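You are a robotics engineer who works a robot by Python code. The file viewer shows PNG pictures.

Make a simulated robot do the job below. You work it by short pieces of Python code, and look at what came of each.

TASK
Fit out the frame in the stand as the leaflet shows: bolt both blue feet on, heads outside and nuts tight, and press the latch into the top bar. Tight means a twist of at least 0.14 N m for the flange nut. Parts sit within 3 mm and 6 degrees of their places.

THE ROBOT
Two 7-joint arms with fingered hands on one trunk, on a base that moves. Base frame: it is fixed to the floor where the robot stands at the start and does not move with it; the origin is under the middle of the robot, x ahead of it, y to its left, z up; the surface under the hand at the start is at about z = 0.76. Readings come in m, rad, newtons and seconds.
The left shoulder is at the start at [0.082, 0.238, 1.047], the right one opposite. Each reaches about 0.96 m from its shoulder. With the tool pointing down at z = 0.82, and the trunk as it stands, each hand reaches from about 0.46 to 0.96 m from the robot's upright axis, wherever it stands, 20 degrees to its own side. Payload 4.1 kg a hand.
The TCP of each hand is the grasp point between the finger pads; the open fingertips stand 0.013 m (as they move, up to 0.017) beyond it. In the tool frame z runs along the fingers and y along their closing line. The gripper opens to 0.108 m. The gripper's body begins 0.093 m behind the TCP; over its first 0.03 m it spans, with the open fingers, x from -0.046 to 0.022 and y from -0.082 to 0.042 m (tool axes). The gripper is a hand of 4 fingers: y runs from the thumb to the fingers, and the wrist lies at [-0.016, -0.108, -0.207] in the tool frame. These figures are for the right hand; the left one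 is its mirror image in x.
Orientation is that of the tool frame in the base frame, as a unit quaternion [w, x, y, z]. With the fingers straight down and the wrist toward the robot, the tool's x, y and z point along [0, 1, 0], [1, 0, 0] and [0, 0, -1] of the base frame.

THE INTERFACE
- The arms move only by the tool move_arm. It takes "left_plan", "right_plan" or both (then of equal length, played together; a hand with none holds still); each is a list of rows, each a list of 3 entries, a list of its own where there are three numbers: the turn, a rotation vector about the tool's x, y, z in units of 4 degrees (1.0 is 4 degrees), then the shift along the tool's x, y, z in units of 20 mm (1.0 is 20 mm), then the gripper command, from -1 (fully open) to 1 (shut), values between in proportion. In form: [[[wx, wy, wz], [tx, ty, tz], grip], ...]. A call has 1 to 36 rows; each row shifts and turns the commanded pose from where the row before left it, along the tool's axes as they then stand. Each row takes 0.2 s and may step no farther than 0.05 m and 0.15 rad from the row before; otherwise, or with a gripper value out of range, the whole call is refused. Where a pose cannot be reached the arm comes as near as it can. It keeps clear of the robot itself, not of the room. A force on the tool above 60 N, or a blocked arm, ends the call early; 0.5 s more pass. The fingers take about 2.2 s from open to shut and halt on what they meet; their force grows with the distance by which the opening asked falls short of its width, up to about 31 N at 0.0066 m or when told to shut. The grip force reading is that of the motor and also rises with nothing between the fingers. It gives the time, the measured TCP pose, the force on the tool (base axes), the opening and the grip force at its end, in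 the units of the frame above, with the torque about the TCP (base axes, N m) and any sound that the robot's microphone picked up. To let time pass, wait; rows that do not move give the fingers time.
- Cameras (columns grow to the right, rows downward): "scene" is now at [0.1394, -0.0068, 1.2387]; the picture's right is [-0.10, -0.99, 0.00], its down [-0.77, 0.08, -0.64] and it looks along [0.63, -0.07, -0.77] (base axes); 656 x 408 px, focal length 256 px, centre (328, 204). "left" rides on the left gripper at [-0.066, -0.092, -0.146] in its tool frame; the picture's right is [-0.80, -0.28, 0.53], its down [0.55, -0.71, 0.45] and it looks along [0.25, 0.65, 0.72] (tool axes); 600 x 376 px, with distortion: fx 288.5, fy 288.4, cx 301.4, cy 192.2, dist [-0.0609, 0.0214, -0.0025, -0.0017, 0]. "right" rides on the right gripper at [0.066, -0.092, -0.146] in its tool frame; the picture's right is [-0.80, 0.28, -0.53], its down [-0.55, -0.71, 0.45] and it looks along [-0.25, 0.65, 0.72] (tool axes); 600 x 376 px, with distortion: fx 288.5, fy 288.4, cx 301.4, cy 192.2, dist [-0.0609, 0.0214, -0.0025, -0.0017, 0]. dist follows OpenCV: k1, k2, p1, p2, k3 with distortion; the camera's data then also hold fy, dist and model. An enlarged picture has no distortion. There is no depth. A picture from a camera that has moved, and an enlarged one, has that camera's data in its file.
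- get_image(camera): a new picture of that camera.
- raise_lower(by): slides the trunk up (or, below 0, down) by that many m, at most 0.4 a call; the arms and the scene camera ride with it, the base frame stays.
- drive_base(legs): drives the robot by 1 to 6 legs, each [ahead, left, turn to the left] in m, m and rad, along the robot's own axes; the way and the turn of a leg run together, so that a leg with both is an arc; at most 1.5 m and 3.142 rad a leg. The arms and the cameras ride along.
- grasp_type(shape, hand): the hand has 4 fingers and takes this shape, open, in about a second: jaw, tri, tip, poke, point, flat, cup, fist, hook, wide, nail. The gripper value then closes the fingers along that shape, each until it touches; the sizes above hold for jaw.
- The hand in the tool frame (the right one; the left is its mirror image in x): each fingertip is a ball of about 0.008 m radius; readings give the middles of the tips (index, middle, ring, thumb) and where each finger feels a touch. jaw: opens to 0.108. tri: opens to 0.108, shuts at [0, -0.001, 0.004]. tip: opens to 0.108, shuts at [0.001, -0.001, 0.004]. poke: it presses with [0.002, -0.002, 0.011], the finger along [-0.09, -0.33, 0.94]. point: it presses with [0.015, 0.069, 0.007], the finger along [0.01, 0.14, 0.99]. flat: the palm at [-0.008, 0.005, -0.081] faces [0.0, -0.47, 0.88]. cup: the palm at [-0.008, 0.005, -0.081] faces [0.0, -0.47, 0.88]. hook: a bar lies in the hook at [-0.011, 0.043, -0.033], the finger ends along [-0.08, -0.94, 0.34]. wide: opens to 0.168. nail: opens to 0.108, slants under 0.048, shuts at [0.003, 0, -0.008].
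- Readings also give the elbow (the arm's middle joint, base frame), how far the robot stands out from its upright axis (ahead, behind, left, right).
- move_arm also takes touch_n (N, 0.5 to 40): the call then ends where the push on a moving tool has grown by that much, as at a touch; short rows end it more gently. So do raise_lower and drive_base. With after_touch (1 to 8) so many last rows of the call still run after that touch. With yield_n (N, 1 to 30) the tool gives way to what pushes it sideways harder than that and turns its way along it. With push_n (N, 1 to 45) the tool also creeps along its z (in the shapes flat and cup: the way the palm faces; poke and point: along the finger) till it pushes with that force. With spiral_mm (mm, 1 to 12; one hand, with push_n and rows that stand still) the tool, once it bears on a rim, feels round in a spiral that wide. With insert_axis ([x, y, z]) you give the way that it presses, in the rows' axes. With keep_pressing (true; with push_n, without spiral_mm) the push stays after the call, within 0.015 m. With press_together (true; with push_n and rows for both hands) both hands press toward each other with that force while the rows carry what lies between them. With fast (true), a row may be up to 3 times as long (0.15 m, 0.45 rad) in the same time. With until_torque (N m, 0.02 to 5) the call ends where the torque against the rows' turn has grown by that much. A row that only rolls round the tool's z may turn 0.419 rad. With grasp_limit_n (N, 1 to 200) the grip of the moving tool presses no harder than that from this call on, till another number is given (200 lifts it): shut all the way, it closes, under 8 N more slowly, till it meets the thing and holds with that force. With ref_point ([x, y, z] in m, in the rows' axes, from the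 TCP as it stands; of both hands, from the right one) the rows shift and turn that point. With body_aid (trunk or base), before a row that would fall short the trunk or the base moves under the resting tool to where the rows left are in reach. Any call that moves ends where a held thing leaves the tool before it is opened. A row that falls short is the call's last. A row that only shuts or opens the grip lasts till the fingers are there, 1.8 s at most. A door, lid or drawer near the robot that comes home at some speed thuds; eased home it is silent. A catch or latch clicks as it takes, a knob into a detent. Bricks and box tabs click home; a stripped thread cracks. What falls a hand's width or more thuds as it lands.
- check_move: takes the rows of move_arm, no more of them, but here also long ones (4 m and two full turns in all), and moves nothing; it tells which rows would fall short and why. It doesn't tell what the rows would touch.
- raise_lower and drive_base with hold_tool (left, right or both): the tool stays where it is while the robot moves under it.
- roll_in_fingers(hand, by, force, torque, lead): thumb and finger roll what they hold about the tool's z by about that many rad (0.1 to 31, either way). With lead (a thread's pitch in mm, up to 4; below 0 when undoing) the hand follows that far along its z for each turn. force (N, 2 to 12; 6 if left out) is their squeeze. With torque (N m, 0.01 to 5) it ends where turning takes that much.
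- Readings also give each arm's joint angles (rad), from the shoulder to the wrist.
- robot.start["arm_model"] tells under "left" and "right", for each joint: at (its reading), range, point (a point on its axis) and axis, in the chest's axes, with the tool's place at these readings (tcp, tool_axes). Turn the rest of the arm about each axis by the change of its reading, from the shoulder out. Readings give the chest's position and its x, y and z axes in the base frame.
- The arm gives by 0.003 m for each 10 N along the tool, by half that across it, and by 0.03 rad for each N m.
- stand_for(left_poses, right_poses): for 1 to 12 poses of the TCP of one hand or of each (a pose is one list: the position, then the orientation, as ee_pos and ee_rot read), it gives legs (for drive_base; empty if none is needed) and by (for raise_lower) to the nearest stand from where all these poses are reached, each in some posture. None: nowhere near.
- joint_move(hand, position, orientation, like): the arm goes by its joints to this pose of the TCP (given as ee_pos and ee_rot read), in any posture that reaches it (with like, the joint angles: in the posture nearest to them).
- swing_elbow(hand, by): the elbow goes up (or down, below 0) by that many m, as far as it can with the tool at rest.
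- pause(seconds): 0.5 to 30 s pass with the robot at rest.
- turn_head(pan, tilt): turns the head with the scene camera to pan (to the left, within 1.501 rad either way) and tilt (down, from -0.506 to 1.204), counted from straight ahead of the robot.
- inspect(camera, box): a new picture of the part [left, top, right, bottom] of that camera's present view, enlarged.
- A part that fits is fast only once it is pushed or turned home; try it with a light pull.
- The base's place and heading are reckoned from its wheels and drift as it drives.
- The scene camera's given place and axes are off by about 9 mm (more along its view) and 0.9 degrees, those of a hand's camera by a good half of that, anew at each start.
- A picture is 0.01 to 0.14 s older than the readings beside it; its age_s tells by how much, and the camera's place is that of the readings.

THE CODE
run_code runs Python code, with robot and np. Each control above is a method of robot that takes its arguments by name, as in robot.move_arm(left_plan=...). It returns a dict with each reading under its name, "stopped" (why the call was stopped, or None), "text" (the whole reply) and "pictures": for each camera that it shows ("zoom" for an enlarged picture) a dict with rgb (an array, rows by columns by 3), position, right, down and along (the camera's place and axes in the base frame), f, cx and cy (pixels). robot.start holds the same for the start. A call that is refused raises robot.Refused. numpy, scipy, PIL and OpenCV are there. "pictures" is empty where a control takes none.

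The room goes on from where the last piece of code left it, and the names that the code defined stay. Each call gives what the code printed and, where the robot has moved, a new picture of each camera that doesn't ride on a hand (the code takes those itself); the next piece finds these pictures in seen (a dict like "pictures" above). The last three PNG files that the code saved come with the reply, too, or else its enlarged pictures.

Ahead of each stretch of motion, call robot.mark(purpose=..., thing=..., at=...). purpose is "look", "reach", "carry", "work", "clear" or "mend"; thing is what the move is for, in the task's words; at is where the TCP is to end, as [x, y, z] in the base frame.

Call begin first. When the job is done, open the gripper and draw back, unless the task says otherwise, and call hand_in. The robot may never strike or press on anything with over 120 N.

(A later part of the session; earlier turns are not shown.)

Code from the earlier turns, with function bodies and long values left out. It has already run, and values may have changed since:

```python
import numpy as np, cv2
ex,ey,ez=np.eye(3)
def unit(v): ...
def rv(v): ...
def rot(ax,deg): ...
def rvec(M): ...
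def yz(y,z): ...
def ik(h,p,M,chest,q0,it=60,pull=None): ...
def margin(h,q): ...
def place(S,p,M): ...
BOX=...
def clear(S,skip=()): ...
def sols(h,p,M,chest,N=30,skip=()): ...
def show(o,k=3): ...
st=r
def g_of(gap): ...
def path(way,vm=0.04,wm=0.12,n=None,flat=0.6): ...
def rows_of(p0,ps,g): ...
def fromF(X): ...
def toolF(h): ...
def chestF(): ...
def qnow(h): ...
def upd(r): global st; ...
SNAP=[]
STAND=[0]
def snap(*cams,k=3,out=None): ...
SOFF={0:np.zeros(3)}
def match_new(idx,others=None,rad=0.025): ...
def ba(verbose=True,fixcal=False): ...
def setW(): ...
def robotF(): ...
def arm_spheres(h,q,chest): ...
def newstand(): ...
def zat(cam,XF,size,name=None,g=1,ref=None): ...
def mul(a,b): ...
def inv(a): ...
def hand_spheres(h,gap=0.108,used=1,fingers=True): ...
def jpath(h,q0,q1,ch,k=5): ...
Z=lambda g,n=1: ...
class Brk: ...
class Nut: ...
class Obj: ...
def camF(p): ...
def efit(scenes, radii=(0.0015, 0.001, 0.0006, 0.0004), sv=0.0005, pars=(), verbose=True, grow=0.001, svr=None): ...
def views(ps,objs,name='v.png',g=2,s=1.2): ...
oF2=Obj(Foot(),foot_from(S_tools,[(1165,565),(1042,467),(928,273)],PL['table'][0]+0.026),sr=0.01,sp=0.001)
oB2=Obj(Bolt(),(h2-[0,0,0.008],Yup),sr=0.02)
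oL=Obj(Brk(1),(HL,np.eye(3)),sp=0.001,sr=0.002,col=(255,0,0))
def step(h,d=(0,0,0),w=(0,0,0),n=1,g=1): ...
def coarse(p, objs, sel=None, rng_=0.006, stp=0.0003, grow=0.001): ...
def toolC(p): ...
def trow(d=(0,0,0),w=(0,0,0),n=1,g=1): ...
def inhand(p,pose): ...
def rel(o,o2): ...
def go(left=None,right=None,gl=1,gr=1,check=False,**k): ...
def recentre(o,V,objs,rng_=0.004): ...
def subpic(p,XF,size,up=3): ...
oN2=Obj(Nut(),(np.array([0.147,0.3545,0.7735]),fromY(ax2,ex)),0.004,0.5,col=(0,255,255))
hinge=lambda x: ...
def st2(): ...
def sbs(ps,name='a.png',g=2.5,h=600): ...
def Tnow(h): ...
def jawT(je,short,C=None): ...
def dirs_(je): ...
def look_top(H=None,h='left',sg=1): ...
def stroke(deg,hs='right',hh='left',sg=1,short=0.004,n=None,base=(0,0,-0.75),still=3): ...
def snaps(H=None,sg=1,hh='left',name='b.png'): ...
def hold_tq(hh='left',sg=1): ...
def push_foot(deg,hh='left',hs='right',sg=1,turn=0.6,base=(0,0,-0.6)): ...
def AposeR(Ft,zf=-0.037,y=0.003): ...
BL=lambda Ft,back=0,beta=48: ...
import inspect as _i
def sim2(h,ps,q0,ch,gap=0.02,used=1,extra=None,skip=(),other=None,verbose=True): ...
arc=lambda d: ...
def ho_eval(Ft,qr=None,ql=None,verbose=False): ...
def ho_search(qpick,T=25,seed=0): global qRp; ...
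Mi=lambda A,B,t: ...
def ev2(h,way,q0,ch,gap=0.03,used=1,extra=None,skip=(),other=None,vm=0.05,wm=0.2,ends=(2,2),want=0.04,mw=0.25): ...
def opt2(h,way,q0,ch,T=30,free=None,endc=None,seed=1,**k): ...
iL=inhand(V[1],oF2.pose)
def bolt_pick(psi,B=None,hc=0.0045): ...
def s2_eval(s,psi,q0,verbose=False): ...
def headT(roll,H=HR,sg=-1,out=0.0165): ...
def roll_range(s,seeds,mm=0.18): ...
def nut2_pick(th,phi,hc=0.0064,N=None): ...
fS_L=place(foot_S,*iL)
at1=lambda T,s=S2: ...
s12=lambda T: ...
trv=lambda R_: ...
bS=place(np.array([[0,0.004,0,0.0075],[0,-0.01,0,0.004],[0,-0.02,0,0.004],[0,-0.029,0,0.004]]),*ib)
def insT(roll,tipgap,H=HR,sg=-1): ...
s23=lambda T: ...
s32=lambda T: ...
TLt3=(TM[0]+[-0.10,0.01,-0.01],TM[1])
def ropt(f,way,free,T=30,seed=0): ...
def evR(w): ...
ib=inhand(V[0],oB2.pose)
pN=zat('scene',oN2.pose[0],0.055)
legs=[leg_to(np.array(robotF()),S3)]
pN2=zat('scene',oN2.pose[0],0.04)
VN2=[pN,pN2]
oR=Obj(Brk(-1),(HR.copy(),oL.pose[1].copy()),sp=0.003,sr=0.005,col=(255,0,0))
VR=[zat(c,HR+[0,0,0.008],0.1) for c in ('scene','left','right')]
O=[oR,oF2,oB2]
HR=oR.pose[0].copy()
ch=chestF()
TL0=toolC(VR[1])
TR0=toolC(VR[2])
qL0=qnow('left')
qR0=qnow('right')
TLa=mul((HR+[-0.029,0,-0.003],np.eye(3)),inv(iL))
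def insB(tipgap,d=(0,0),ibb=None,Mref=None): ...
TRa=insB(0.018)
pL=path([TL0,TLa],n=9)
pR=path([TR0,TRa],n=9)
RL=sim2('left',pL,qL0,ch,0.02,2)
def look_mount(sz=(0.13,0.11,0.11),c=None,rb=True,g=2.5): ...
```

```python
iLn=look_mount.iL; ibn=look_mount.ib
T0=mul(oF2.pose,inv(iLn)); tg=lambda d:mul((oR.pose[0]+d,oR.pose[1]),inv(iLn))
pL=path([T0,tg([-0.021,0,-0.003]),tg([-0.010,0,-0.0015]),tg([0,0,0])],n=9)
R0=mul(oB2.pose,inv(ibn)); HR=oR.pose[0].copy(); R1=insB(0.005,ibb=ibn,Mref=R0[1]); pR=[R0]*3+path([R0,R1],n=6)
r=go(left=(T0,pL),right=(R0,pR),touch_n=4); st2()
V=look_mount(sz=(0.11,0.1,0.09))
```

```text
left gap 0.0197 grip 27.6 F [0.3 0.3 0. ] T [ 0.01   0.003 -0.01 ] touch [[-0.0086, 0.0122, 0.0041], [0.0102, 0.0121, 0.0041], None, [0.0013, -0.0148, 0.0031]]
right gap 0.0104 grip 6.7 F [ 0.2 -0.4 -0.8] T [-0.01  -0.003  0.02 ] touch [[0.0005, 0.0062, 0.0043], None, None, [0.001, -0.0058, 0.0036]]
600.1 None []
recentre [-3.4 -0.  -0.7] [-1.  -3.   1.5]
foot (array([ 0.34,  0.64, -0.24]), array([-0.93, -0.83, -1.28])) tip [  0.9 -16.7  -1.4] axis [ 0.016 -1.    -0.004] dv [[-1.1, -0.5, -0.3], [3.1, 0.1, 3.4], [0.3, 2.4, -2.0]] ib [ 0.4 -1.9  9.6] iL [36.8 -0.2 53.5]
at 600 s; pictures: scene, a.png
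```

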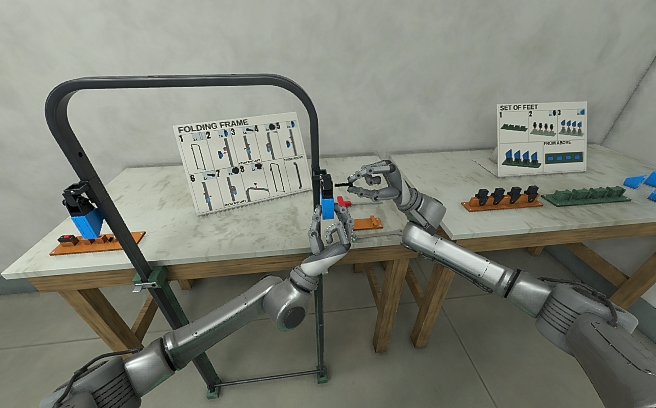

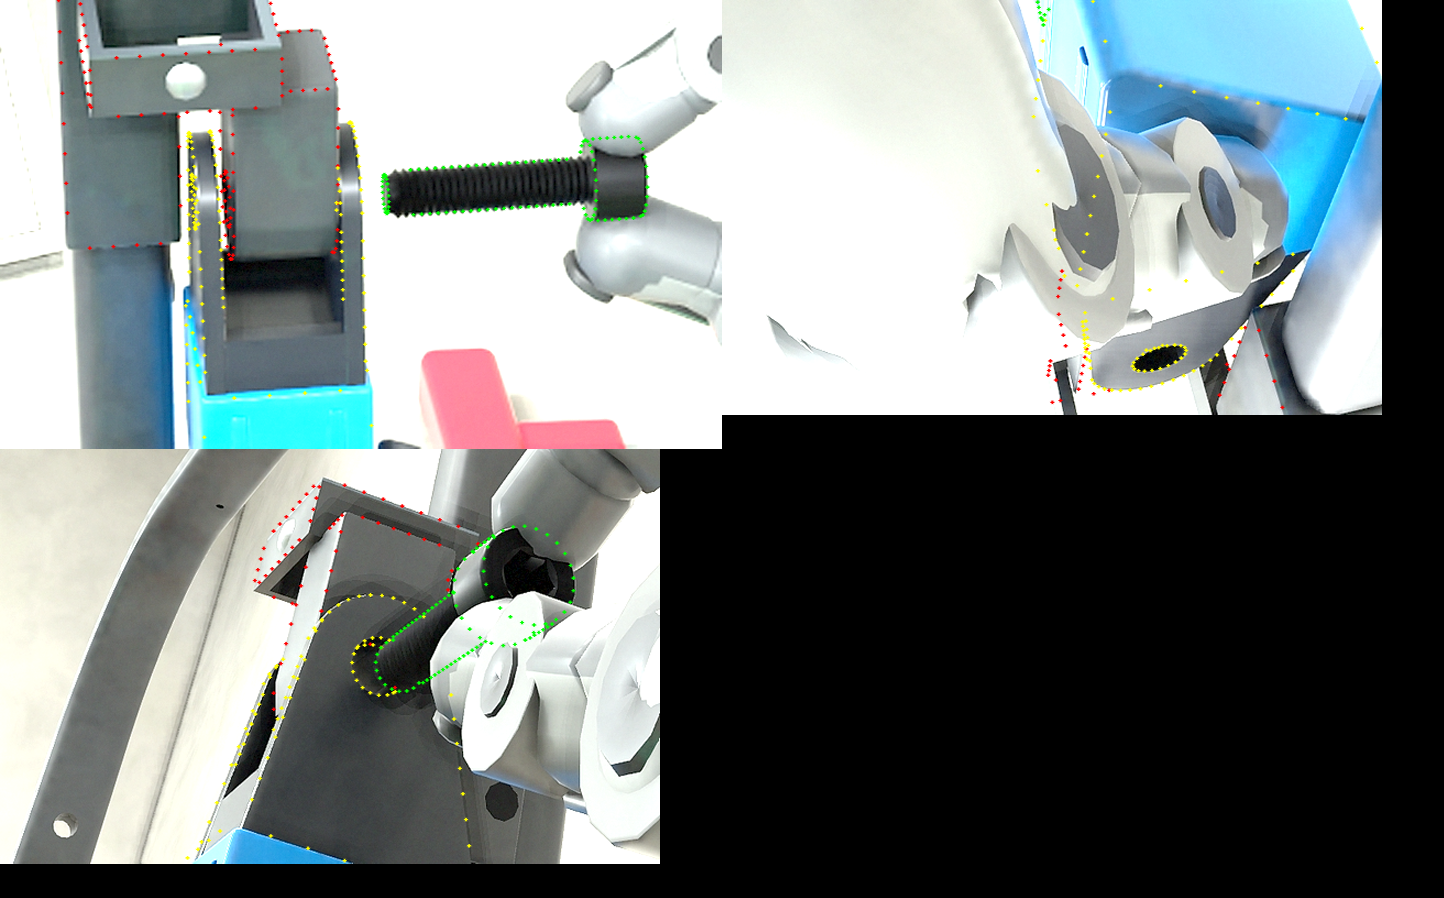

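```python
def refine(V,wide=0.2,c=None,**k):
    c=HR+[0,-0.005,-0.03] if c is None else c; Vw=[zat(p['cam'],c,wide) for p in V]
    for p,q in zip(V,Vw): p['dv0']=q['dv0']=p.get('dv',p['dv0']); q['sv']=p['sv']
    efit([(V+Vw,O)],grow=-0.004,radii=(0.0012,0.0008,0.0005,0.0003),verbose=False); tip=oB2.pose[0]-oB2.pose[1][:,1]*0.03165
    print('foot',rel(oF2,oR),'tip',((tip-oR.pose[0])*1000).round(1),'axis',oB2.pose[1][:,1].round(3),'dv',[(p['dv']*1000).round(1).tolist() for p in V+Vw]); return Vw
oR.sr=0.01
Vw=refine(V); views(V+Vw,O,'a.png',g=2.5,s=1.1)
pz=zat('right',HR+[0,-0.012,0],0.035); pz2=zat('left',HR+[0,0.012,0],0.035); sbs([pz,pz2],'b.png',g=4,h=420)
```

```text
foot (array([ 0.39,  0.73, -0.4 ]), array([-0.64, -1.18, -1.36])) tip [  0.9 -16.6  -1.6] axis [ 0.016 -1.    -0.002] dv [[-0.8, -0.8, -0.2], [2.8, 0.2, 2.7], [0.3, 2.5, -1.6], [-0.6, -0.8, -0.4], [2.7, 0.7, 1.4], [0.7, 3.7, -1.2]]
at 600 s; pictures: a.png, b.png
```

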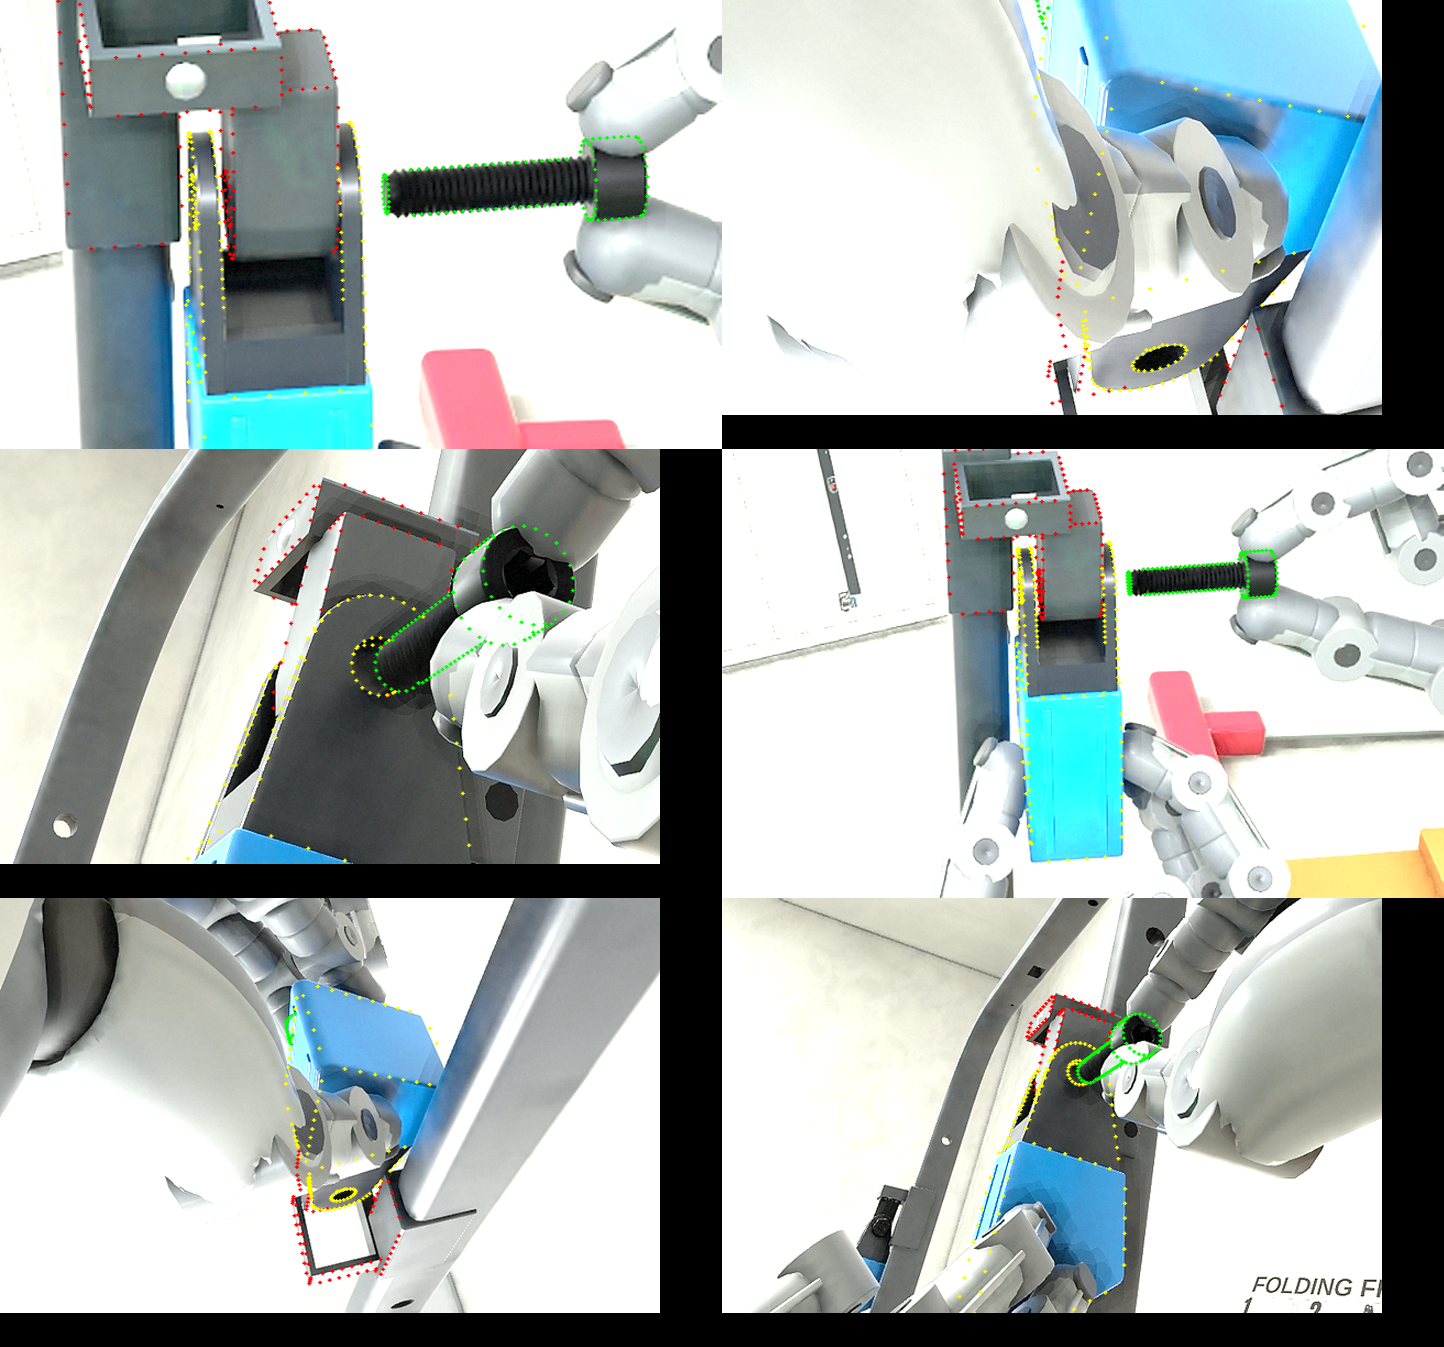

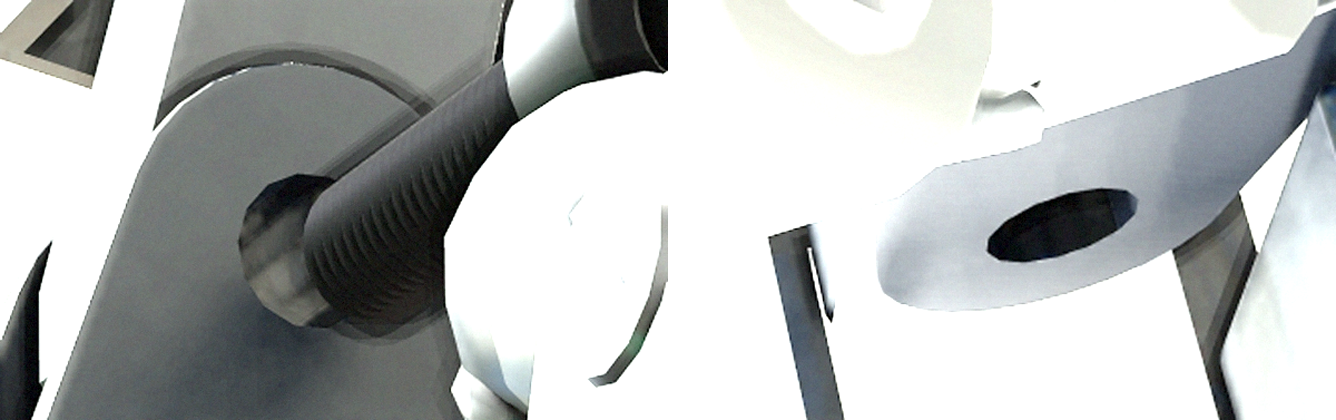

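```python
ibn=inhand(V[2],oB2.pose); R0=mul(oB2.pose,inv(ibn)); HR=oR.pose[0].copy()
pR=path([R0,insB(0.002,ibb=ibn,Mref=R0[1])],n=3)+[insB(g,ibb=ibn,Mref=R0[1]) for g in np.arange(0.0,-0.0245,-0.003)]
rowsL=step('left',d=(-0.0004,-0.0003,0.0004),n=2)+Z(1,len(pR)-2)
robot.mark(purpose='carry',thing='second bolt',at=fromF(pR[-1][0]).tolist())
r=upd(robot.move_arm(right_plan=rows_of(R0,pR,1),left_plan=rowsL,touch_n=2.5)); st2(); print(((toolF('right')[0]-toolC(V[2])[0])*1000).round(1))
look_mount.ib=ibn; V=look_mount(sz=(0.1,0.1,0.08),c=HR+[0,-0.008,0])
```

```text
left gap 0.0197 grip 28.2 F [ 0.3  0.2 -1.2] T [ 0.029  0.009 -0.01 ] touch [[-0.0089, 0.0122, 0.0042], [0.0099, 0.0129, 0.0041], None, [0.0004, -0.0151, 0.002]]
right gap 0.0104 grip 7.2 F [ 0.  -0.8  0.2] T [ 0.012 -0.007  0.03 ] touch [[0.0006, 0.0055, 0.0029], None, None, [0.0011, -0.0054, 0.0045]]
603.0 None []
[-0.6 27.8  2.9]
recentre [-2.  -0.8 -2. ] [-1.8 -0.   0.3]
foot (array([-0.48,  0.5 ,  1.43]), array([-0.94, -1.  , -1.46])) tip [-0.6 12.7  1.7] axis [ 0.002 -1.    -0.027] dv [[-0.9, -0.5, -0.5], [2.3, 0.8, 3.0], [1.2, -0.1, -1.0]] ib [ 0.6 -2.1  9.7] iL [36.8 -0.5 53.4]
at 603 s; pictures: scene, a.png
```

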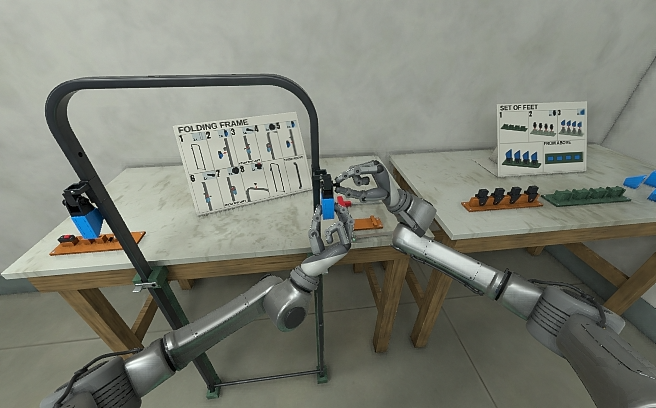

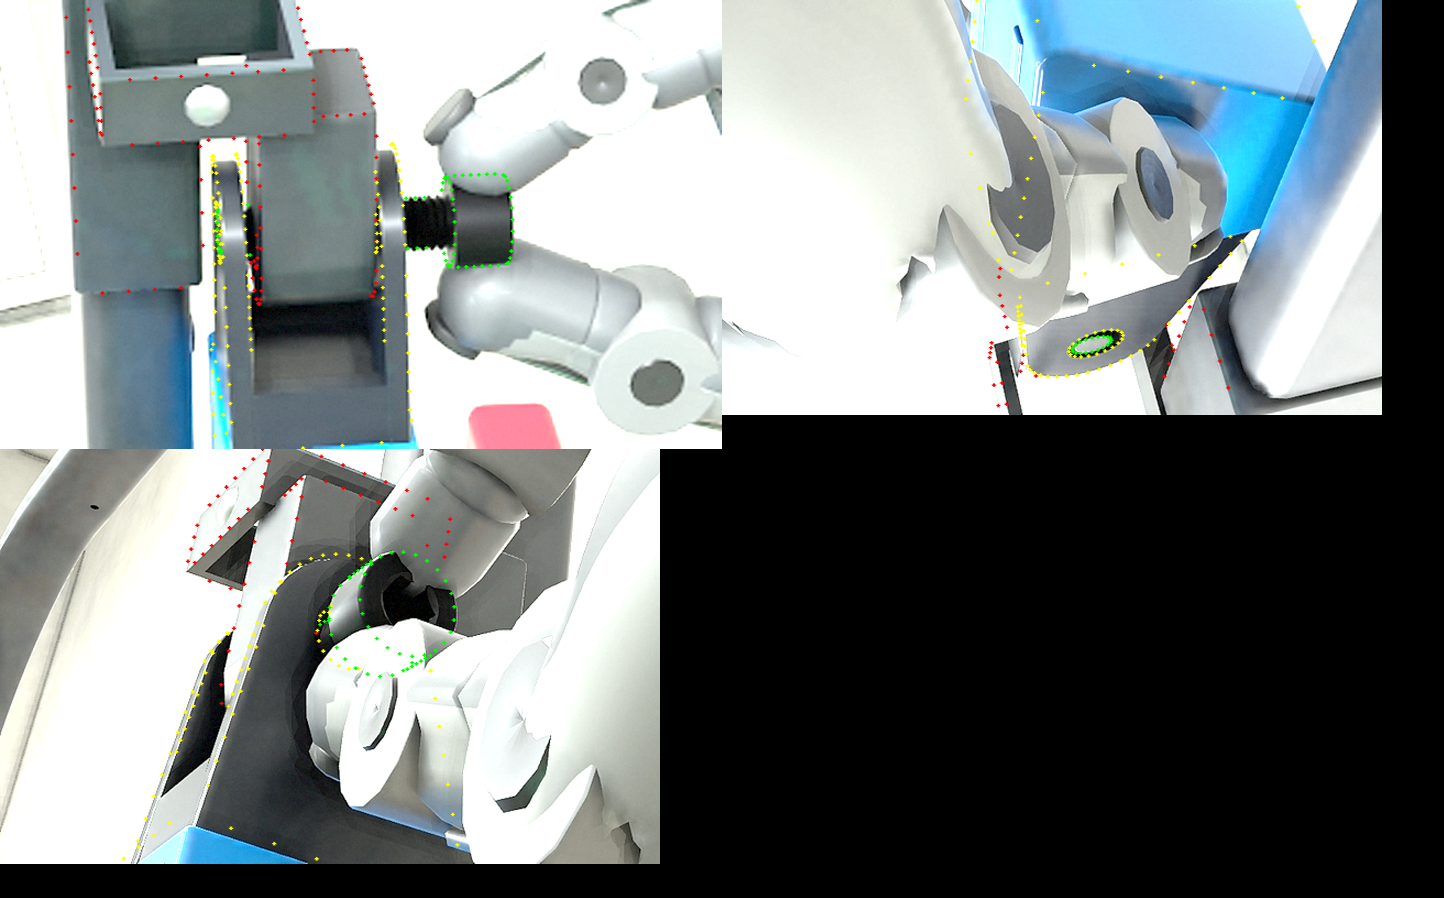

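```python
robot.mark(purpose='work',thing='second bolt',at=fromF(toolF('right')[0]+[0,-0.002,0]).tolist())
ih=inhand(V[2],(oB2.pose[0]+oB2.pose[1][:,1]*0.008,np.eye(3)))[0]; print(ih*1000)
g=g_of(0.019)
rows=Z(g,1)+trow((0,0,-0.013),n=2,g=g)+Z(1,1)
r=upd(robot.move_arm(right_plan=rows)); st2()
r=upd(robot.move_arm(right_plan=trow((0,0,0.0125),n=5,g=1),touch_n=3)); st2()
objs=[oR,oF2,oB2,oN2]
V=[zat(k,HR+[0,-0.004,0],s_) for k,s_ in zip(('scene','left','right'),(0.1,0.1,0.08))]
oB2.pose=(oB2.pose[0]+[0,0.0072,0],oB2.pose[1])
for p in V: p['sv']=0.001 if p['cam']=='scene' else 0.002; p['dv0'],sc=coarse(p,O,[oR],rng_=0.004)
print(recentre(oF2,V,O,0.002),recentre(oB2,V[:1],O,0.002)); efit([(V,O)],grow=-0.004,verbose=False); views(V,O,'a.png',g=2.5,s=1.1)
print('foot',rel(oF2,oR),'head',((oB2.pose[0]-oR.pose[0])*1000).round(1))
```

```text
[ 1.016  -2.2962  1.6833]
left gap 0.0197 grip 28.5 F [-0.6  0.3 -0.8] T [-0.019 -0.006  0.   ] touch [[-0.0091, 0.0126, 0.0041], [0.0099, 0.0125, 0.0044], None, [0.001, -0.0143, 0.0027]]
right gap 0.0 grip 6.9 F [ 0.9 -0.1  0.2] T [ 0.001  0.032 -0.01 ] touch None
606.5 None []
left gap 0.0199 grip 28.6 F [-0.7  0.2 -0.6] T [-0.059  0.024  0.02 ] touch [[-0.009, 0.012, 0.0037], [0.0092, 0.0116, 0.0034], None, [0.0008, -0.0146, 0.0029]]
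right gap 0.0 grip 6.6 F [ 0.3 -0.7 -0.1] T [0.013 0.025 0.01 ] touch None
608.3 stopped in row 5 (right hand): the force on the tool changed by as much as was asked; the commanded pose now lies on the row's line, as far along as the tool got []
[-0.0003 -0.0003 -0.0013] [-0.0004 -0.0015 -0.0003]
foot (array([-0.6 ,  0.64,  0.8 ]), array([-1.25, -1.15, -1.11])) head [ -0.6 -13.4   0.5]
at 608 s; pictures: scene, a.png
```

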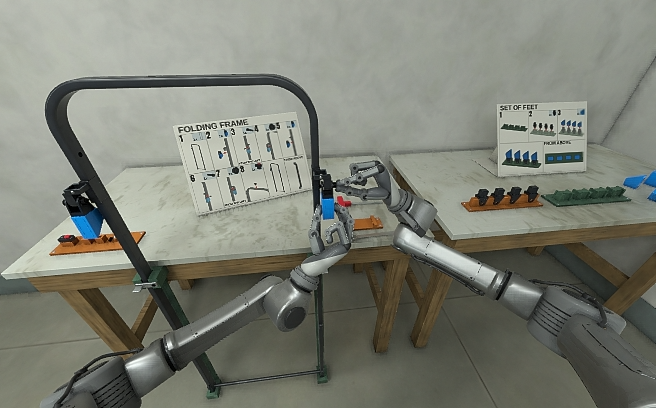

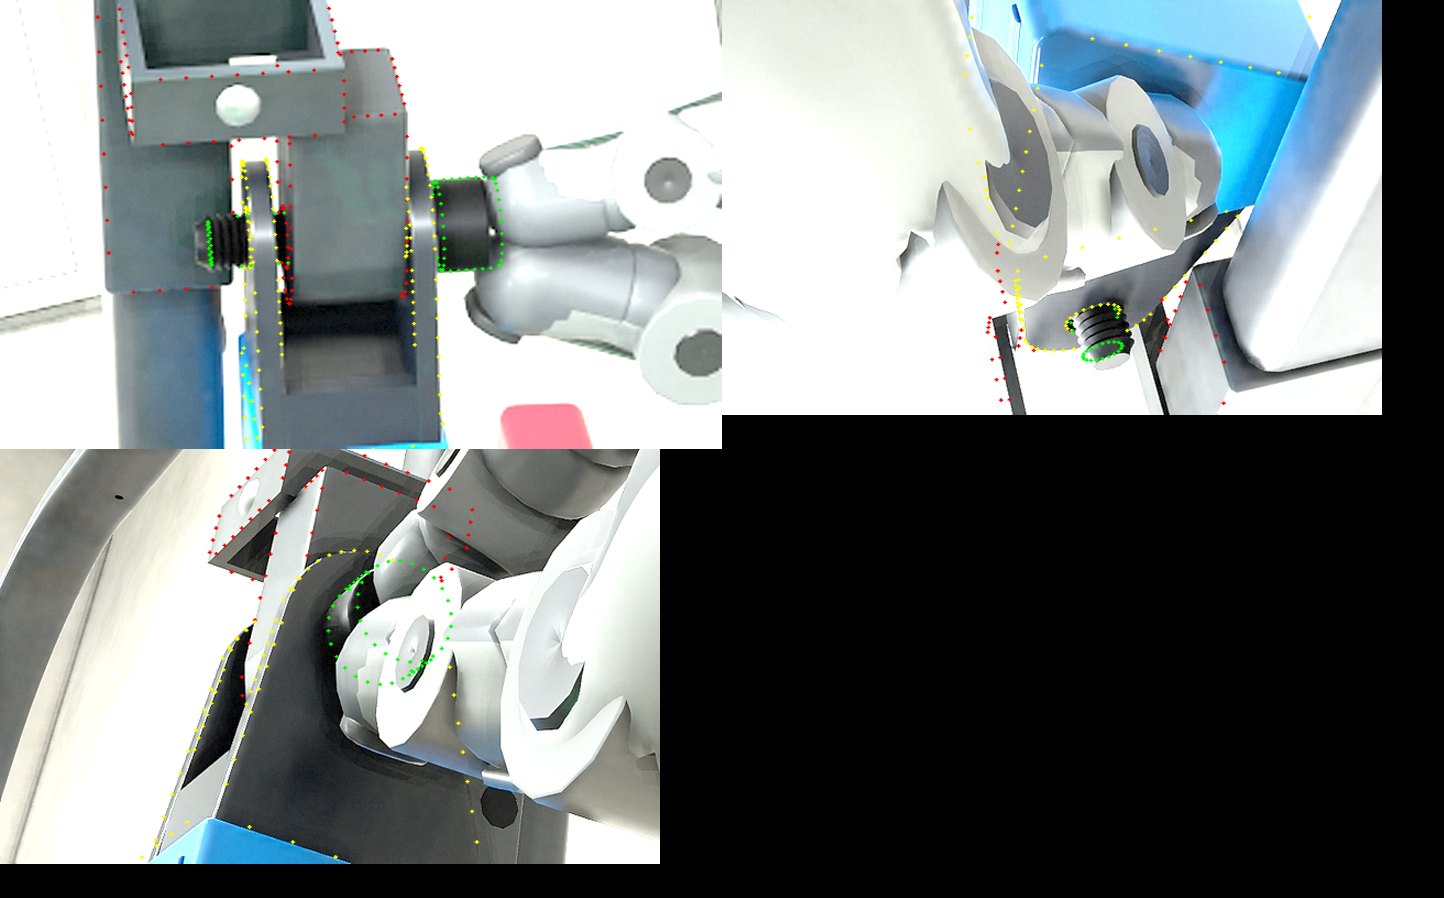

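```python
pN3=zat('scene',oN2.pose[0],0.05)
pN4=subpic(SNAP[16],oN2.pose[0],0.045); pN4.setdefault('cam','right')
print(Nut.par)
Vn=[VN2[1],pN3,pN4]
sbs(Vn,'b.png',g=3,h=380)
N0=(oN2.pose[0].copy(),oN2.pose[1].copy()); resN=[]
for sp in range(0,60,10):
    oN2.pose=(N0[0],N0[1]@rot(ey,sp)); oN2.sp=0.002; oN2.sr=0.12
    for p in Vn: p['sv']=0.001; p['dv0'],sc=coarse(p,[oN2],[oN2],rng_=0.003)
    efit([(Vn,[oN2])],grow=-0.003,verbose=False); sc=[round(float(coarse(p,[oN2],[oN2],rng_=0.002)[1]),2) for p in Vn]
    resN.append((sum(sc),oN2.pose,[p['dv'] for p in Vn])); print(sp,sc,oN2.pose[0].round(4),oN2.pose[1][:,1].round(2),oN2.pose[1][:,0].round(2))
b=max(resN,key=lambda x:x[0]); oN2.pose=b[1]
for p,d in zip(Vn,b[2]): p['dv']=d
views(Vn,[oN2],'a.png',g=3,s=1.0)
```

```text
{'af': 13.0, 'h': 7.0, 'rf': 8.5, 'tf': 1.2, 'rb': 3.55}
0 [0.51, 0.52, 0.52] [0.1499 0.3601 0.7709] [-0.13  0.71  0.7 ] [ 0.9   0.38 -0.22]
10 [0.68, 0.5, 0.67] [0.1499 0.3602 0.7707] [-0.13  0.72  0.68] [ 0.74  0.53 -0.41]
20 [0.71, 0.53, 0.72] [0.1494 0.3602 0.7709] [-0.11  0.72  0.69] [ 0.66  0.57 -0.49]
30 [0.71, 0.65, 0.72] [0.1493 0.3602 0.7708] [-0.11  0.71  0.69] [ 0.65  0.58 -0.5 ]
40 [0.7, 0.71, 0.73] [0.1495 0.3602 0.7708] [-0.11  0.71  0.69] [ 0.64  0.58 -0.5 ]
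50 [0.56, 0.57, 0.57] [0.1492 0.3604 0.7708] [-0.15  0.7   0.7 ] [ 0.42  0.68 -0.6 ]
at 608 s; pictures: b.png, a.png
```

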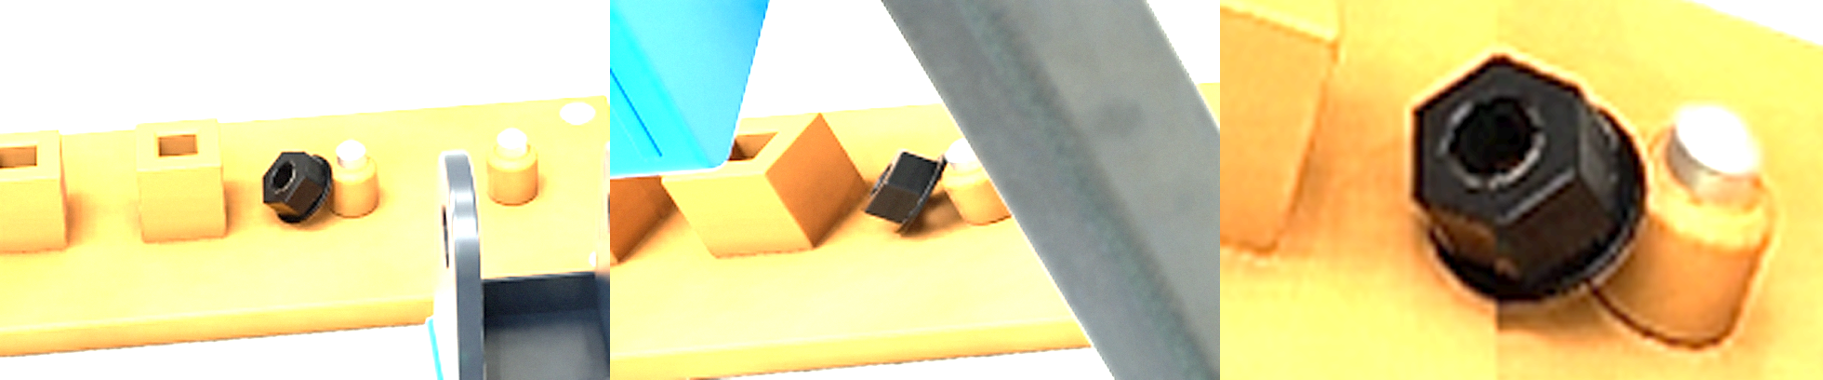

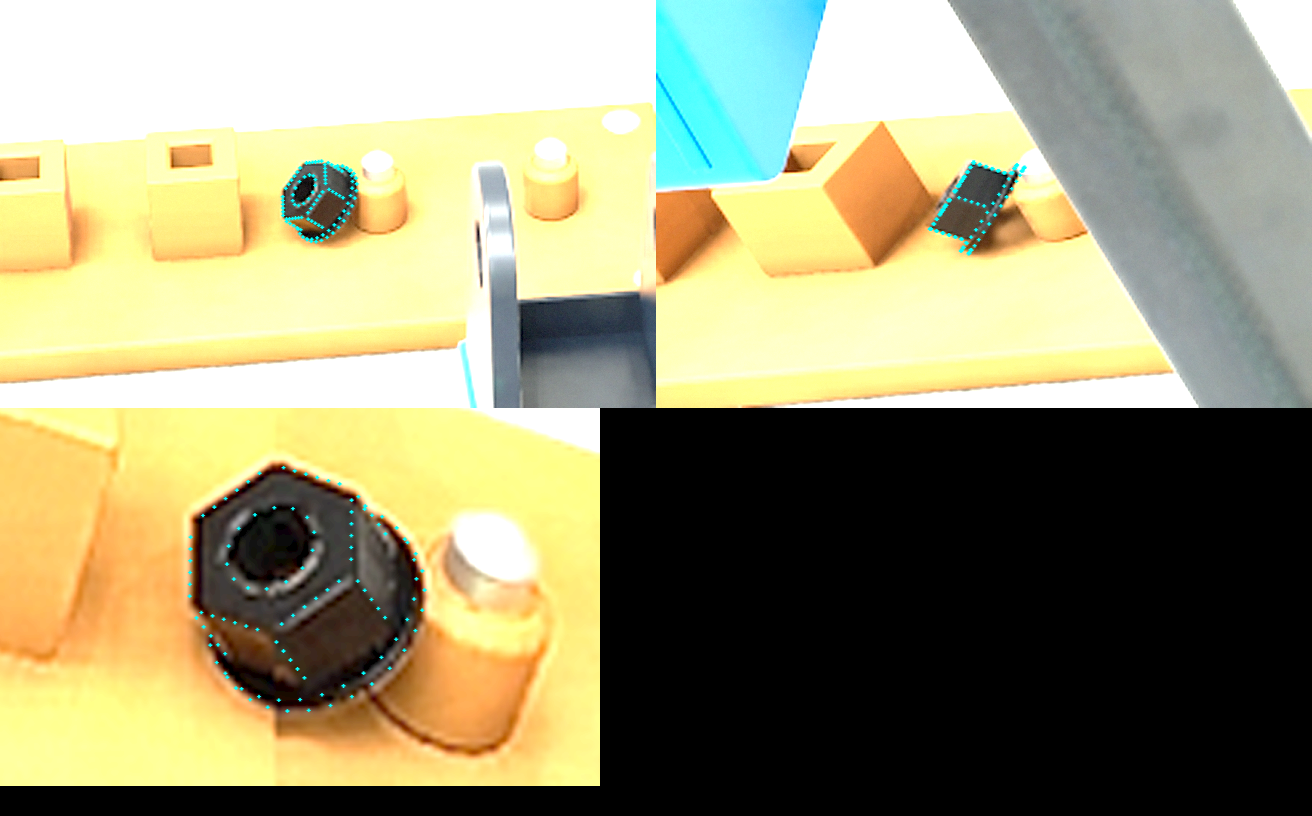

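```python
import linecache
N2=(oN2.pose[0].copy(),oN2.pose[1].copy())
ks=sorted([k for k in linecache.cache if str(k).startswith('code')],key=lambda k:int(k[4:])); print(len(ks),ks[0],ks[-1])
src={int(k[4:]):''.join(linecache.cache[k][2]) for k in ks}
for i,s_ in src.items():
    if 'nut_target' in s_ or 'nut_pick(' in s_ or 'cycle(' in s_: print(i,len(s_),end=' | ')
```

```text
282 code0 code281
90 1161 | 91 777 | 92 800 | 93 1156 | 112 1376 | 121 1371 | 122 1634 | 127 1306 | 128 289 | 129 212 | 228 450 | 231 872 | 281 361 |
at 608 s; pictures: none, as the robot has not moved
```

```python
BOX['footR']=([-0.021,-0.275,0.91],[0.024,-0.243,1.008]); BOX['brR']=([-0.011,-0.266,0.986],[0.04,-0.225,1.032]); BOX.pop('bolt2',None); BOX['holders']=([0.138,0.378,0.76],[0.158,0.43,0.786])
qR0=qnow('right'); qL0=qnow('left'); ch=chestF(); TR0=Tnow('right'); TL0=Tnow('left')
r_now=np.degrees(rvec(headT(0)[1].T@TR0[1])); print(r_now)
q=qR0.copy(); tab={}
for d in (-1,1):
    q=qR0.copy()
    for a in np.arange(0,220,10):
        q,e=ik('right',*headT(190+d*a),ch,q,it=15); Sa=arm_spheres('right',q,ch); tab[190+d*a]=(q.copy(),e,margin('right',q),clear(Sa)[0])
for a0 in range(0,220,20):
    ks=[k for k in tab if a0<=k<=a0+180]; ks.sort(); Q=np.array([tab[k][0] for k in ks])
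    print(a0,'m %.2f'%min(tab[k][2] for k in ks),'cl %.3f'%min(tab[k][3] for k in ks),'e %.4f'%max(tab[k][1] for k in ks),'travel',np.abs(np.diff(Q,axis=0)).sum(0).round(1),'maxdq %.2f'%np.abs(np.diff(Q,axis=0)).max())
a=N2[1][:,1]; hz=unit(np.cross(a,ez)); hz*=np.sign(hz[0]); cor=[N2[1]@rot(ey,k*60)@ex for k in range(6)]; cor=max(cor,key=lambda c:c@hz); print('flat normal',cor,np.degrees(np.arccos(cor@hz)))
def nut2_pick(th,f=0.6,hc=0.0062,N=None):
    N=N2 if N is None else N; a=N[1][:,1]; hz=unit(np.cross(a,ez)); hz*=np.sign(hz[0]); cor=max([N[1]@rot(ey,k*60)@ex for k in range(6)],key=lambda c:c@hz)
    y=unit(hz*(1-f)+cor*f); w=np.cross(y,a); w*=np.sign(w[2]); M=yz(y,-(a*np.cos(np.radians(th))+w*np.sin(np.radians(th)))); return N[0]+a*hc-M@PCL,M
PCL=np.array([-0.0007,-0.0007,0.0038])
for f in (0,0.5,1):
    T=nut2_pick(35,f); c=T[0]+T[1]@PCL; print(f,T[1][:,2].round(2),T[1][:,1].round(2),'thumb z %.4f index z %.4f'%((c-T[1][:,1]*0.0175)[2],(c+T[1][:,1]*0.0175)[2]))
show(sols('left',*nut2_pick(35,0.5),ch,N=25,skip=('tray','nut2')),4)
```

```text
[   5.0198    0.0387 -170.0474]
0 m 0.18 cl 0.037 e 0.0000 travel [0.5 0.4 0.2 1.  1.4 1.3 2.1] maxdq 0.14
20 m 0.18 cl 0.037 e 0.0000 travel [0.5 0.4 0.2 1.1 1.3 1.4 2. ] maxdq 0.15
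40 m 0.18 cl 0.037 e 0.0000 travel [0.5 0.4 0.2 1.1 1.3 1.5 2. ] maxdq 0.15
60 m 0.18 cl 0.037 e 0.0000 travel [0.5 0.3 0.2 1.1 1.3 1.8 2. ] maxdq 0.16
80 m 0.18 cl 0.037 e 0.0000 travel [0.5 0.3 0.2 1.2 1.2 2.  1.9] maxdq 0.16
100 m 0.20 cl 0.037 e 0.0001 travel [0.6 0.4 0.2 1.2 1.2 2.2 1.9] maxdq 0.16
120 m 0.30 cl 0.037 e 0.0001 travel [0.6 0.5 0.2 1.2 1.3 2.3 1.8] maxdq 0.16
140 m 0.32 cl 0.037 e 0.0001 travel [0.7 0.5 0.2 1.1 1.5 2.3 1.6] maxdq 0.18
160 m 0.32 cl 0.037 e 0.0001 travel [0.7 0.5 0.2 1.1 1.7 2.2 1.5] maxdq 0.18
180 m 0.32 cl 0.053 e 0.0001 travel [0.7 0.5 0.2 1.  1.9 2.2 1.4] maxdq 0.18
200 m 0.32 cl 0.091 e 0.0001 travel [0.7 0.5 0.2 1.  2.  2.1 1.4] maxdq 0.18
flat normal [ 0.979  -0.0421  0.1993] 15.992872521232453
0 [ 0.03 -0.19 -0.98] [0.99 0.15 0.  ] thumb z 0.7751 index z 0.7751
0.5 [ 0.11 -0.19 -0.98] [0.99 0.06 0.1 ] thumb z 0.7733 index z 0.7768
1 [ 0.19 -0.19 -0.96] [ 0.98 -0.04  0.2 ] thumb z 0.7716 index z 0.7785
   [ 1.31  1.25 -1.99  0.9  -0.16  0.44  2.37] m 0.58 (0.091, 'footL') body 0.36 elbow [-0.29  0.35  1.08]
   [ 1.15  1.24 -1.61  0.81 -0.57  0.54  2.58] m 0.42 (0.089, 'footL') body 0.36 elbow [-0.3   0.35  1.05]
   [ 1.11  1.24 -1.52  0.8  -0.66  0.57  2.61] m 0.39 (0.089, 'footL') body 0.36 elbow [-0.3   0.36  1.04]
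   [ 1.42  1.23 -2.21  0.97  0.15  0.39  2.19] m 0.35 (0.092, 'footL') body 0.36 elbow [-0.29  0.34  1.1 ]
at 608 s; pictures: 1385_zoom.png, 1386_zoom.png
```

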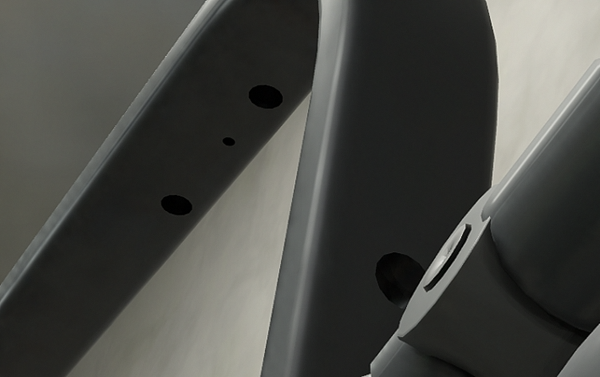

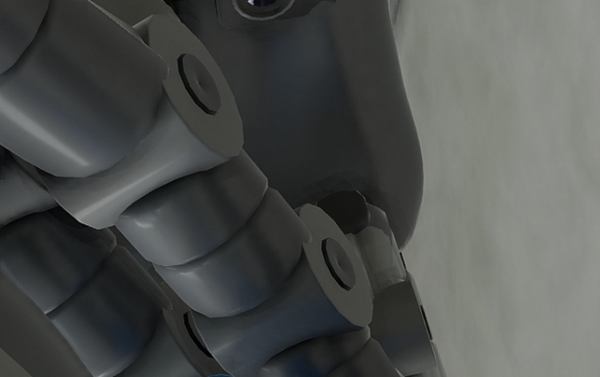

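```python
TN=nut2_pick(35,0.4); qN=ik('left',*TN,ch,np.array([1.31,1.25,-1.99,0.9,-0.16,0.44,2.37]))[0]
TNh=(TN[0]-TN[1][:,2]*0.04,TN[1]); Lb=mul(TL0,([0,0,-0.045],np.eye(3))); qb_=ik('left',*Lb,ch,qL0)[0]
jp=jpath('left',qb_,qN,ch,6); print([j[0].round(3) for j in jp],np.degrees(np.linalg.norm(rvec(TN[1]@TL0[1].T))))
SRs=[np.vstack([arm_spheres('right',qR0,ch),place(hand_spheres('right',0.0,1),*TR0)])]
wN=[TL0,Lb,(np.array([-0.10,-0.05,0.92]),jp[1][1]),(np.array([-0.11,0.2,0.90]),jp[3][1]),(np.array([-0.01,0.38,0.86]),jp[4][1]),TNh]
def evL(w,q0=qL0,gap=0.04,used=2,skip=('tray','nut2'),nend=(3,2),extra=None,qgoal=None):
    ps=path(w,vm=0.045,wm=0.14); n=len(ps); ps=ps[(n+1)%2::2]
    R_=sim2('left',ps,q0,ch,gap,used,extra,skip,SRs,verbose=False); A=lambda k:np.array([r[k][0] for r in R_]); q=R_[-1]['q']; sl=slice(nend[0],len(R_)-nend[1])
    return 3*sum(np.linalg.norm(b[0]-a[0]) for a,b in zip(w,w[1:]))+0.08*n+0.3*trv(R_)+10*hinge(0.28-min(r['m'] for r in R_))+300*max(r['e'] for r in R_)+60*hinge(0.055-A('ca').min())+60*hinge(0.045-A('ch')[sl].min())+30*hinge(0.09-min(r['b'] for r in R_))+3*hinge(max(np.abs(a['q']-b['q']).max() for a,b in zip(R_,R_[1:]))-0.5)+(0 if qgoal is None else 0.5*hinge(np.abs(q-qgoal).max()-0.5))
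wN=ropt(evL,wN,[2,3,4],T=50)
pN_=path(wN,vm=0.045,wm=0.135); RL=sim2('left',pN_,qL0,ch,0.04,2,None,('tray','nut2'),SRs); print([round(float(r['ch'][0]),3) for r in RL]); print([round(float(r['m']),2) for r in RL])
```

```text
[array([-0.033, -0.258,  0.901]), array([ 0.062, -0.223,  0.763]), array([ 0.126, -0.099,  0.655]), array([0.154, 0.07 , 0.623]), array([0.158, 0.231, 0.67 ]), array([0.149, 0.366, 0.779])] 156.65459506568106
iters 164 cost 9.88 -> 8.54 [[-0.004, -0.258, 0.936], [-0.033, -0.258, 0.901], [-0.091, -0.02, 0.94], [-0.117, 0.194, 0.896], [-0.016, 0.372, 0.862], [0.145, 0.374, 0.818]]
left n 41 err 0.0002 margin 0.23 arm (0.055, 'clR', 0) hand (0.003, 'footR', 0) obj (9.0, '', 0) body 0.246 mutual 0.033 maxdq 0.19 q end [ 1.15  1.27 -1.45  0.79 -0.8   0.66  2.73]
[0.003, 0.003, 0.005, 0.009, 0.01, 0.017, 0.027, 0.058, 0.103, 0.146, 0.165, 0.168, 0.178, 0.181, 0.169, 0.158, 0.147, 0.137, 0.128, 0.12, 0.113, 0.106, 0.101, 0.091, 0.067, 0.043, 0.025, 0.023, 0.039, 0.049, 0.055, 0.063, 0.075, 0.057, 0.043, 0.034, 0.029, 0.026, 0.024, 0.024, 0.024]
[0.7, 0.69, 0.67, 0.67, 0.68, 0.72, 0.72, 0.61, 0.5, 0.43, 0.38, 0.35, 0.32, 0.3, 0.28, 0.26, 0.24, 0.23, 0.23, 0.23, 0.24, 0.26, 0.3, 0.34, 0.42, 0.55, 0.66, 0.74, 0.83, 0.9, 0.95, 0.88, 0.77, 0.67, 0.57, 0.49, 0.41, 0.36, 0.31, 0.29, 0.27]
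at 608 s; pictures: none, as the robot has not moved
```

```python
cands=[]
for nm,Ms in (('geo',[Mi(TL0[1],TN[1],t) for t in (0.28,0.62,0.9)]),('jp',[jpath('left',qb_,qN,ch,21)[k][1] for k in (5,12,18)]),('mix',[wN[2][1],Mi(wN[3][1],TN[1],0.3),Mi(wN[4][1],TN[1],0.7)])):
    w=[TL0,Lb,(np.array([-0.105,-0.04,0.92]),Ms[0]),(np.array([-0.13,0.23,0.90]),Ms[1]),(np.array([-0.0,0.405,0.86]),Ms[2]),TNh]; cands.append((evL(w),nm,w)); print(nm,cands[-1][0])
wN=ropt(evL,min(cands,key=lambda c:c[0])[2],[2,3,4],T=50)
pN_=path(wN,vm=0.045,wm=0.135); RL=sim2('left',pN_,qL0,ch,0.04,2,None,('tray','nut2'),SRs); print([round(float(r['ch'][0]),3) for r in RL]); print([round(float(r['m']),2) for r in RL])
```

```text
geo 37.663254787232326
jp 35.685836969763415
mix 7.934576197576038
iters 176 cost 7.93 -> 7.62 [[-0.004, -0.258, 0.936], [-0.033, -0.258, 0.901], [-0.105, -0.045, 0.92], [-0.128, 0.23, 0.895], [0.004, 0.397, 0.885], [0.145, 0.374, 0.818]]
left n 38 err 0.0002 margin 0.22 arm (0.055, 'clR', 0) hand (0.003, 'footR', 0) obj (9.0, '', 0) body 0.240 mutual 0.033 maxdq 0.20 q end [ 1.13  1.27 -1.4   0.79 -0.84  0.68  2.74]
[0.003, 0.003, 0.005, 0.009, 0.015, 0.027, 0.048, 0.09, 0.135, 0.173, 0.192, 0.201, 0.2, 0.183, 0.168, 0.154, 0.143, 0.133, 0.125, 0.12, 0.116, 0.1, 0.086, 0.076, 0.066, 0.05, 0.039, 0.045, 0.072, 0.093, 0.101, 0.079, 0.059, 0.048, 0.04, 0.031, 0.025, 0.024]
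[0.7, 0.69, 0.67, 0.67, 0.7, 0.75, 0.63, 0.5, 0.4, 0.34, 0.3, 0.28, 0.26, 0.24, 0.23, 0.22, 0.22, 0.22, 0.23, 0.24, 0.26, 0.29, 0.33, 0.37, 0.43, 0.53, 0.58, 0.65, 0.7, 0.61, 0.5, 0.43, 0.37, 0.33, 0.3, 0.28, 0.27, 0.26]
at 608 s; pictures: none, as the robot has not moved
```

```python
g=g_of(0.04); rows=Z(g,1)+rows_of(TL0,pN_,g)
print(robot.check_move(left_plan=rows[:36])['text'][:200])
robot.mark(purpose='reach',thing='second flange nut',at=fromF(TN[0]).tolist())
for part in (rows[:20],rows[20:]):
    r=upd(robot.move_arm(left_plan=part))
    if r['stopped']: break
st2(); print(qnow('left'),toolF('left')[0],TNh[0])
if not r['stopped']:
    upd(robot.grasp_type(shape='tip',hand='left'))
oN2.pose=N2; pa=zat('left',N2[0],0.06); pb=zat('scene',N2[0],0.07); pc_=zat('scene',HR+[0,0,-0.03],0.2)
for p in (pa,pb): p['sv']=0.001; p['dv0'],sc=coarse(p,[oN2],[oN2],rng_=0.005); p['dv']=p['dv0']; print(p['dv0'],sc)
views([pa,pb,pc_],[oN2],'a.png',g=2.5,s=1.1)
```

```text
every row is in reach
left fingertips at the last pose, as now bent (base frame): [[0.639, 0.408, 0.835], [0.644, 0.426, 0.832], [0.626, 0.463, 0.9], [0.606, 0.428, 0.831]]
left gap 0.0398 grip 0.1 F [-0.1  1.  -0.8] T [-0.016 -0.015 -0.03 ] touch None
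right gap 0.0 grip 6.7 F [-0.8 -3.8  0.8] T [0.004 0.022 0.02 ] touch None
619.0 None []
[ 1.086  1.274 -1.286  0.813 -0.955  0.696  2.794] [0.1463 0.3719 0.8175] [0.1454 0.3736 0.8178]
Traceback (most recent call last):
  File "code287", line 11, in <module>
    oN2.pose=N2; pa=zat('left',N2[0],0.06); pb=zat('scene',N2[0],0.07); pc_=zat('scene',HR+[0,0,-0.03],0.2)
                    ~~~^^^^^^^^^^^^^^^^^^^
  File "code29", line 7, in zat
    p=img(cam); p['cam']=cam; pc=cor(p); pc['dist']=None; X=fromF(XF); uv=proj(pc,X)[0]; z=(X-pc['position'])@pc['along']
                                 ~~~^^^
TypeError: 'numpy.ndarray' object is not callable
at 620 s; pictures: scene
```

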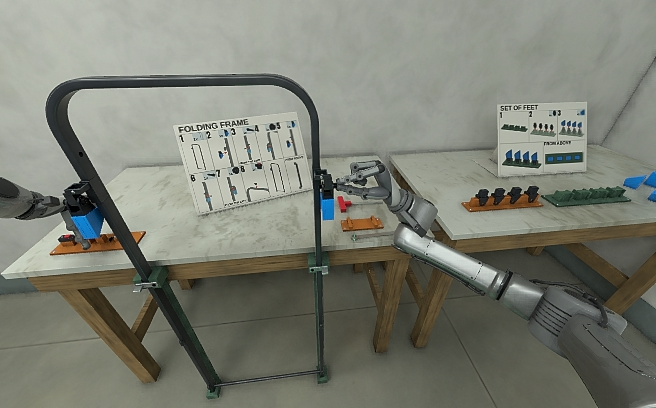

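```python
import ast
defs={}
for i in sorted(src):
    try: t=ast.parse(src[i])
    except Exception: continue
    for nd in t.body:
        if isinstance(nd,ast.FunctionDef): defs[nd.name]=(i,ast.get_source_segment(src[i],nd))
bad=[k for k in defs if not callable(globals().get(k))]; print(bad)
for k in bad: print(defs[k][0],defs[k][1][:400])
exec(defs['cor'][1])
print(st['right_force'],st['right_finger_gap'])
```

```text
['f', 'res']
20 def f(x):
    e2=np.cos(x[0])*ez+np.sin(x[0])*np.cross(ez,e1)
    return np.r_[proj(S1,bl+e2*x[1],2)[0]-[838,283],proj(S1,br+e2*x[1],2)[0]-[1247,352]]
210 def res(x):
    M=rv(x[3:])@P[1]; p=P[0]+x[:3]; out=[]
    for pic,X,uv in obs2: out+=list((proj(camF(pic),p+M@X+pic['dv'],1.7)[0]-uv)/3)
    return np.r_[out,x[3:]/0.15]
Traceback (most recent call last):
  File "code288", line 11, in <module>
    exec(defs['cor'][1])
         ~~~~^^^^^^^
KeyError: 'cor'
at 620 s; pictures: none, as the robot has not moved
```

```python
import re
for i in sorted(src):
    for m in re.finditer(r'(def cor\b|\bcor\s*=)',src[i]): print(i,src[i][max(0,m.start()-50):m.start()+500].replace('\n','\n    ')); print('--')
print([i for i in range(0,282) if i not in src or not src[i].strip()])
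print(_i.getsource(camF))
```

```text
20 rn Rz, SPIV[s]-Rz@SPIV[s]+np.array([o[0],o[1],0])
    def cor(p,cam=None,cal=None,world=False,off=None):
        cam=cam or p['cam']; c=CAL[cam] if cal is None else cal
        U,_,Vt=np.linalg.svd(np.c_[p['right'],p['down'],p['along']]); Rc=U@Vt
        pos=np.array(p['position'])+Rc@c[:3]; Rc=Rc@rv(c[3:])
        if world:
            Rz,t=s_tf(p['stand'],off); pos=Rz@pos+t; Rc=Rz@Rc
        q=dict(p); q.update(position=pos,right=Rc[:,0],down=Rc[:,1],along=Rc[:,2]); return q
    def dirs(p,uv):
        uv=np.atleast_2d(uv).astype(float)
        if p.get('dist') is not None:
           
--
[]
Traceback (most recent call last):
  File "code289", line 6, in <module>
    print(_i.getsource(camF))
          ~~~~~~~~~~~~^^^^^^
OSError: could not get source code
at 620 s; pictures: none, as the robot has not moved
```

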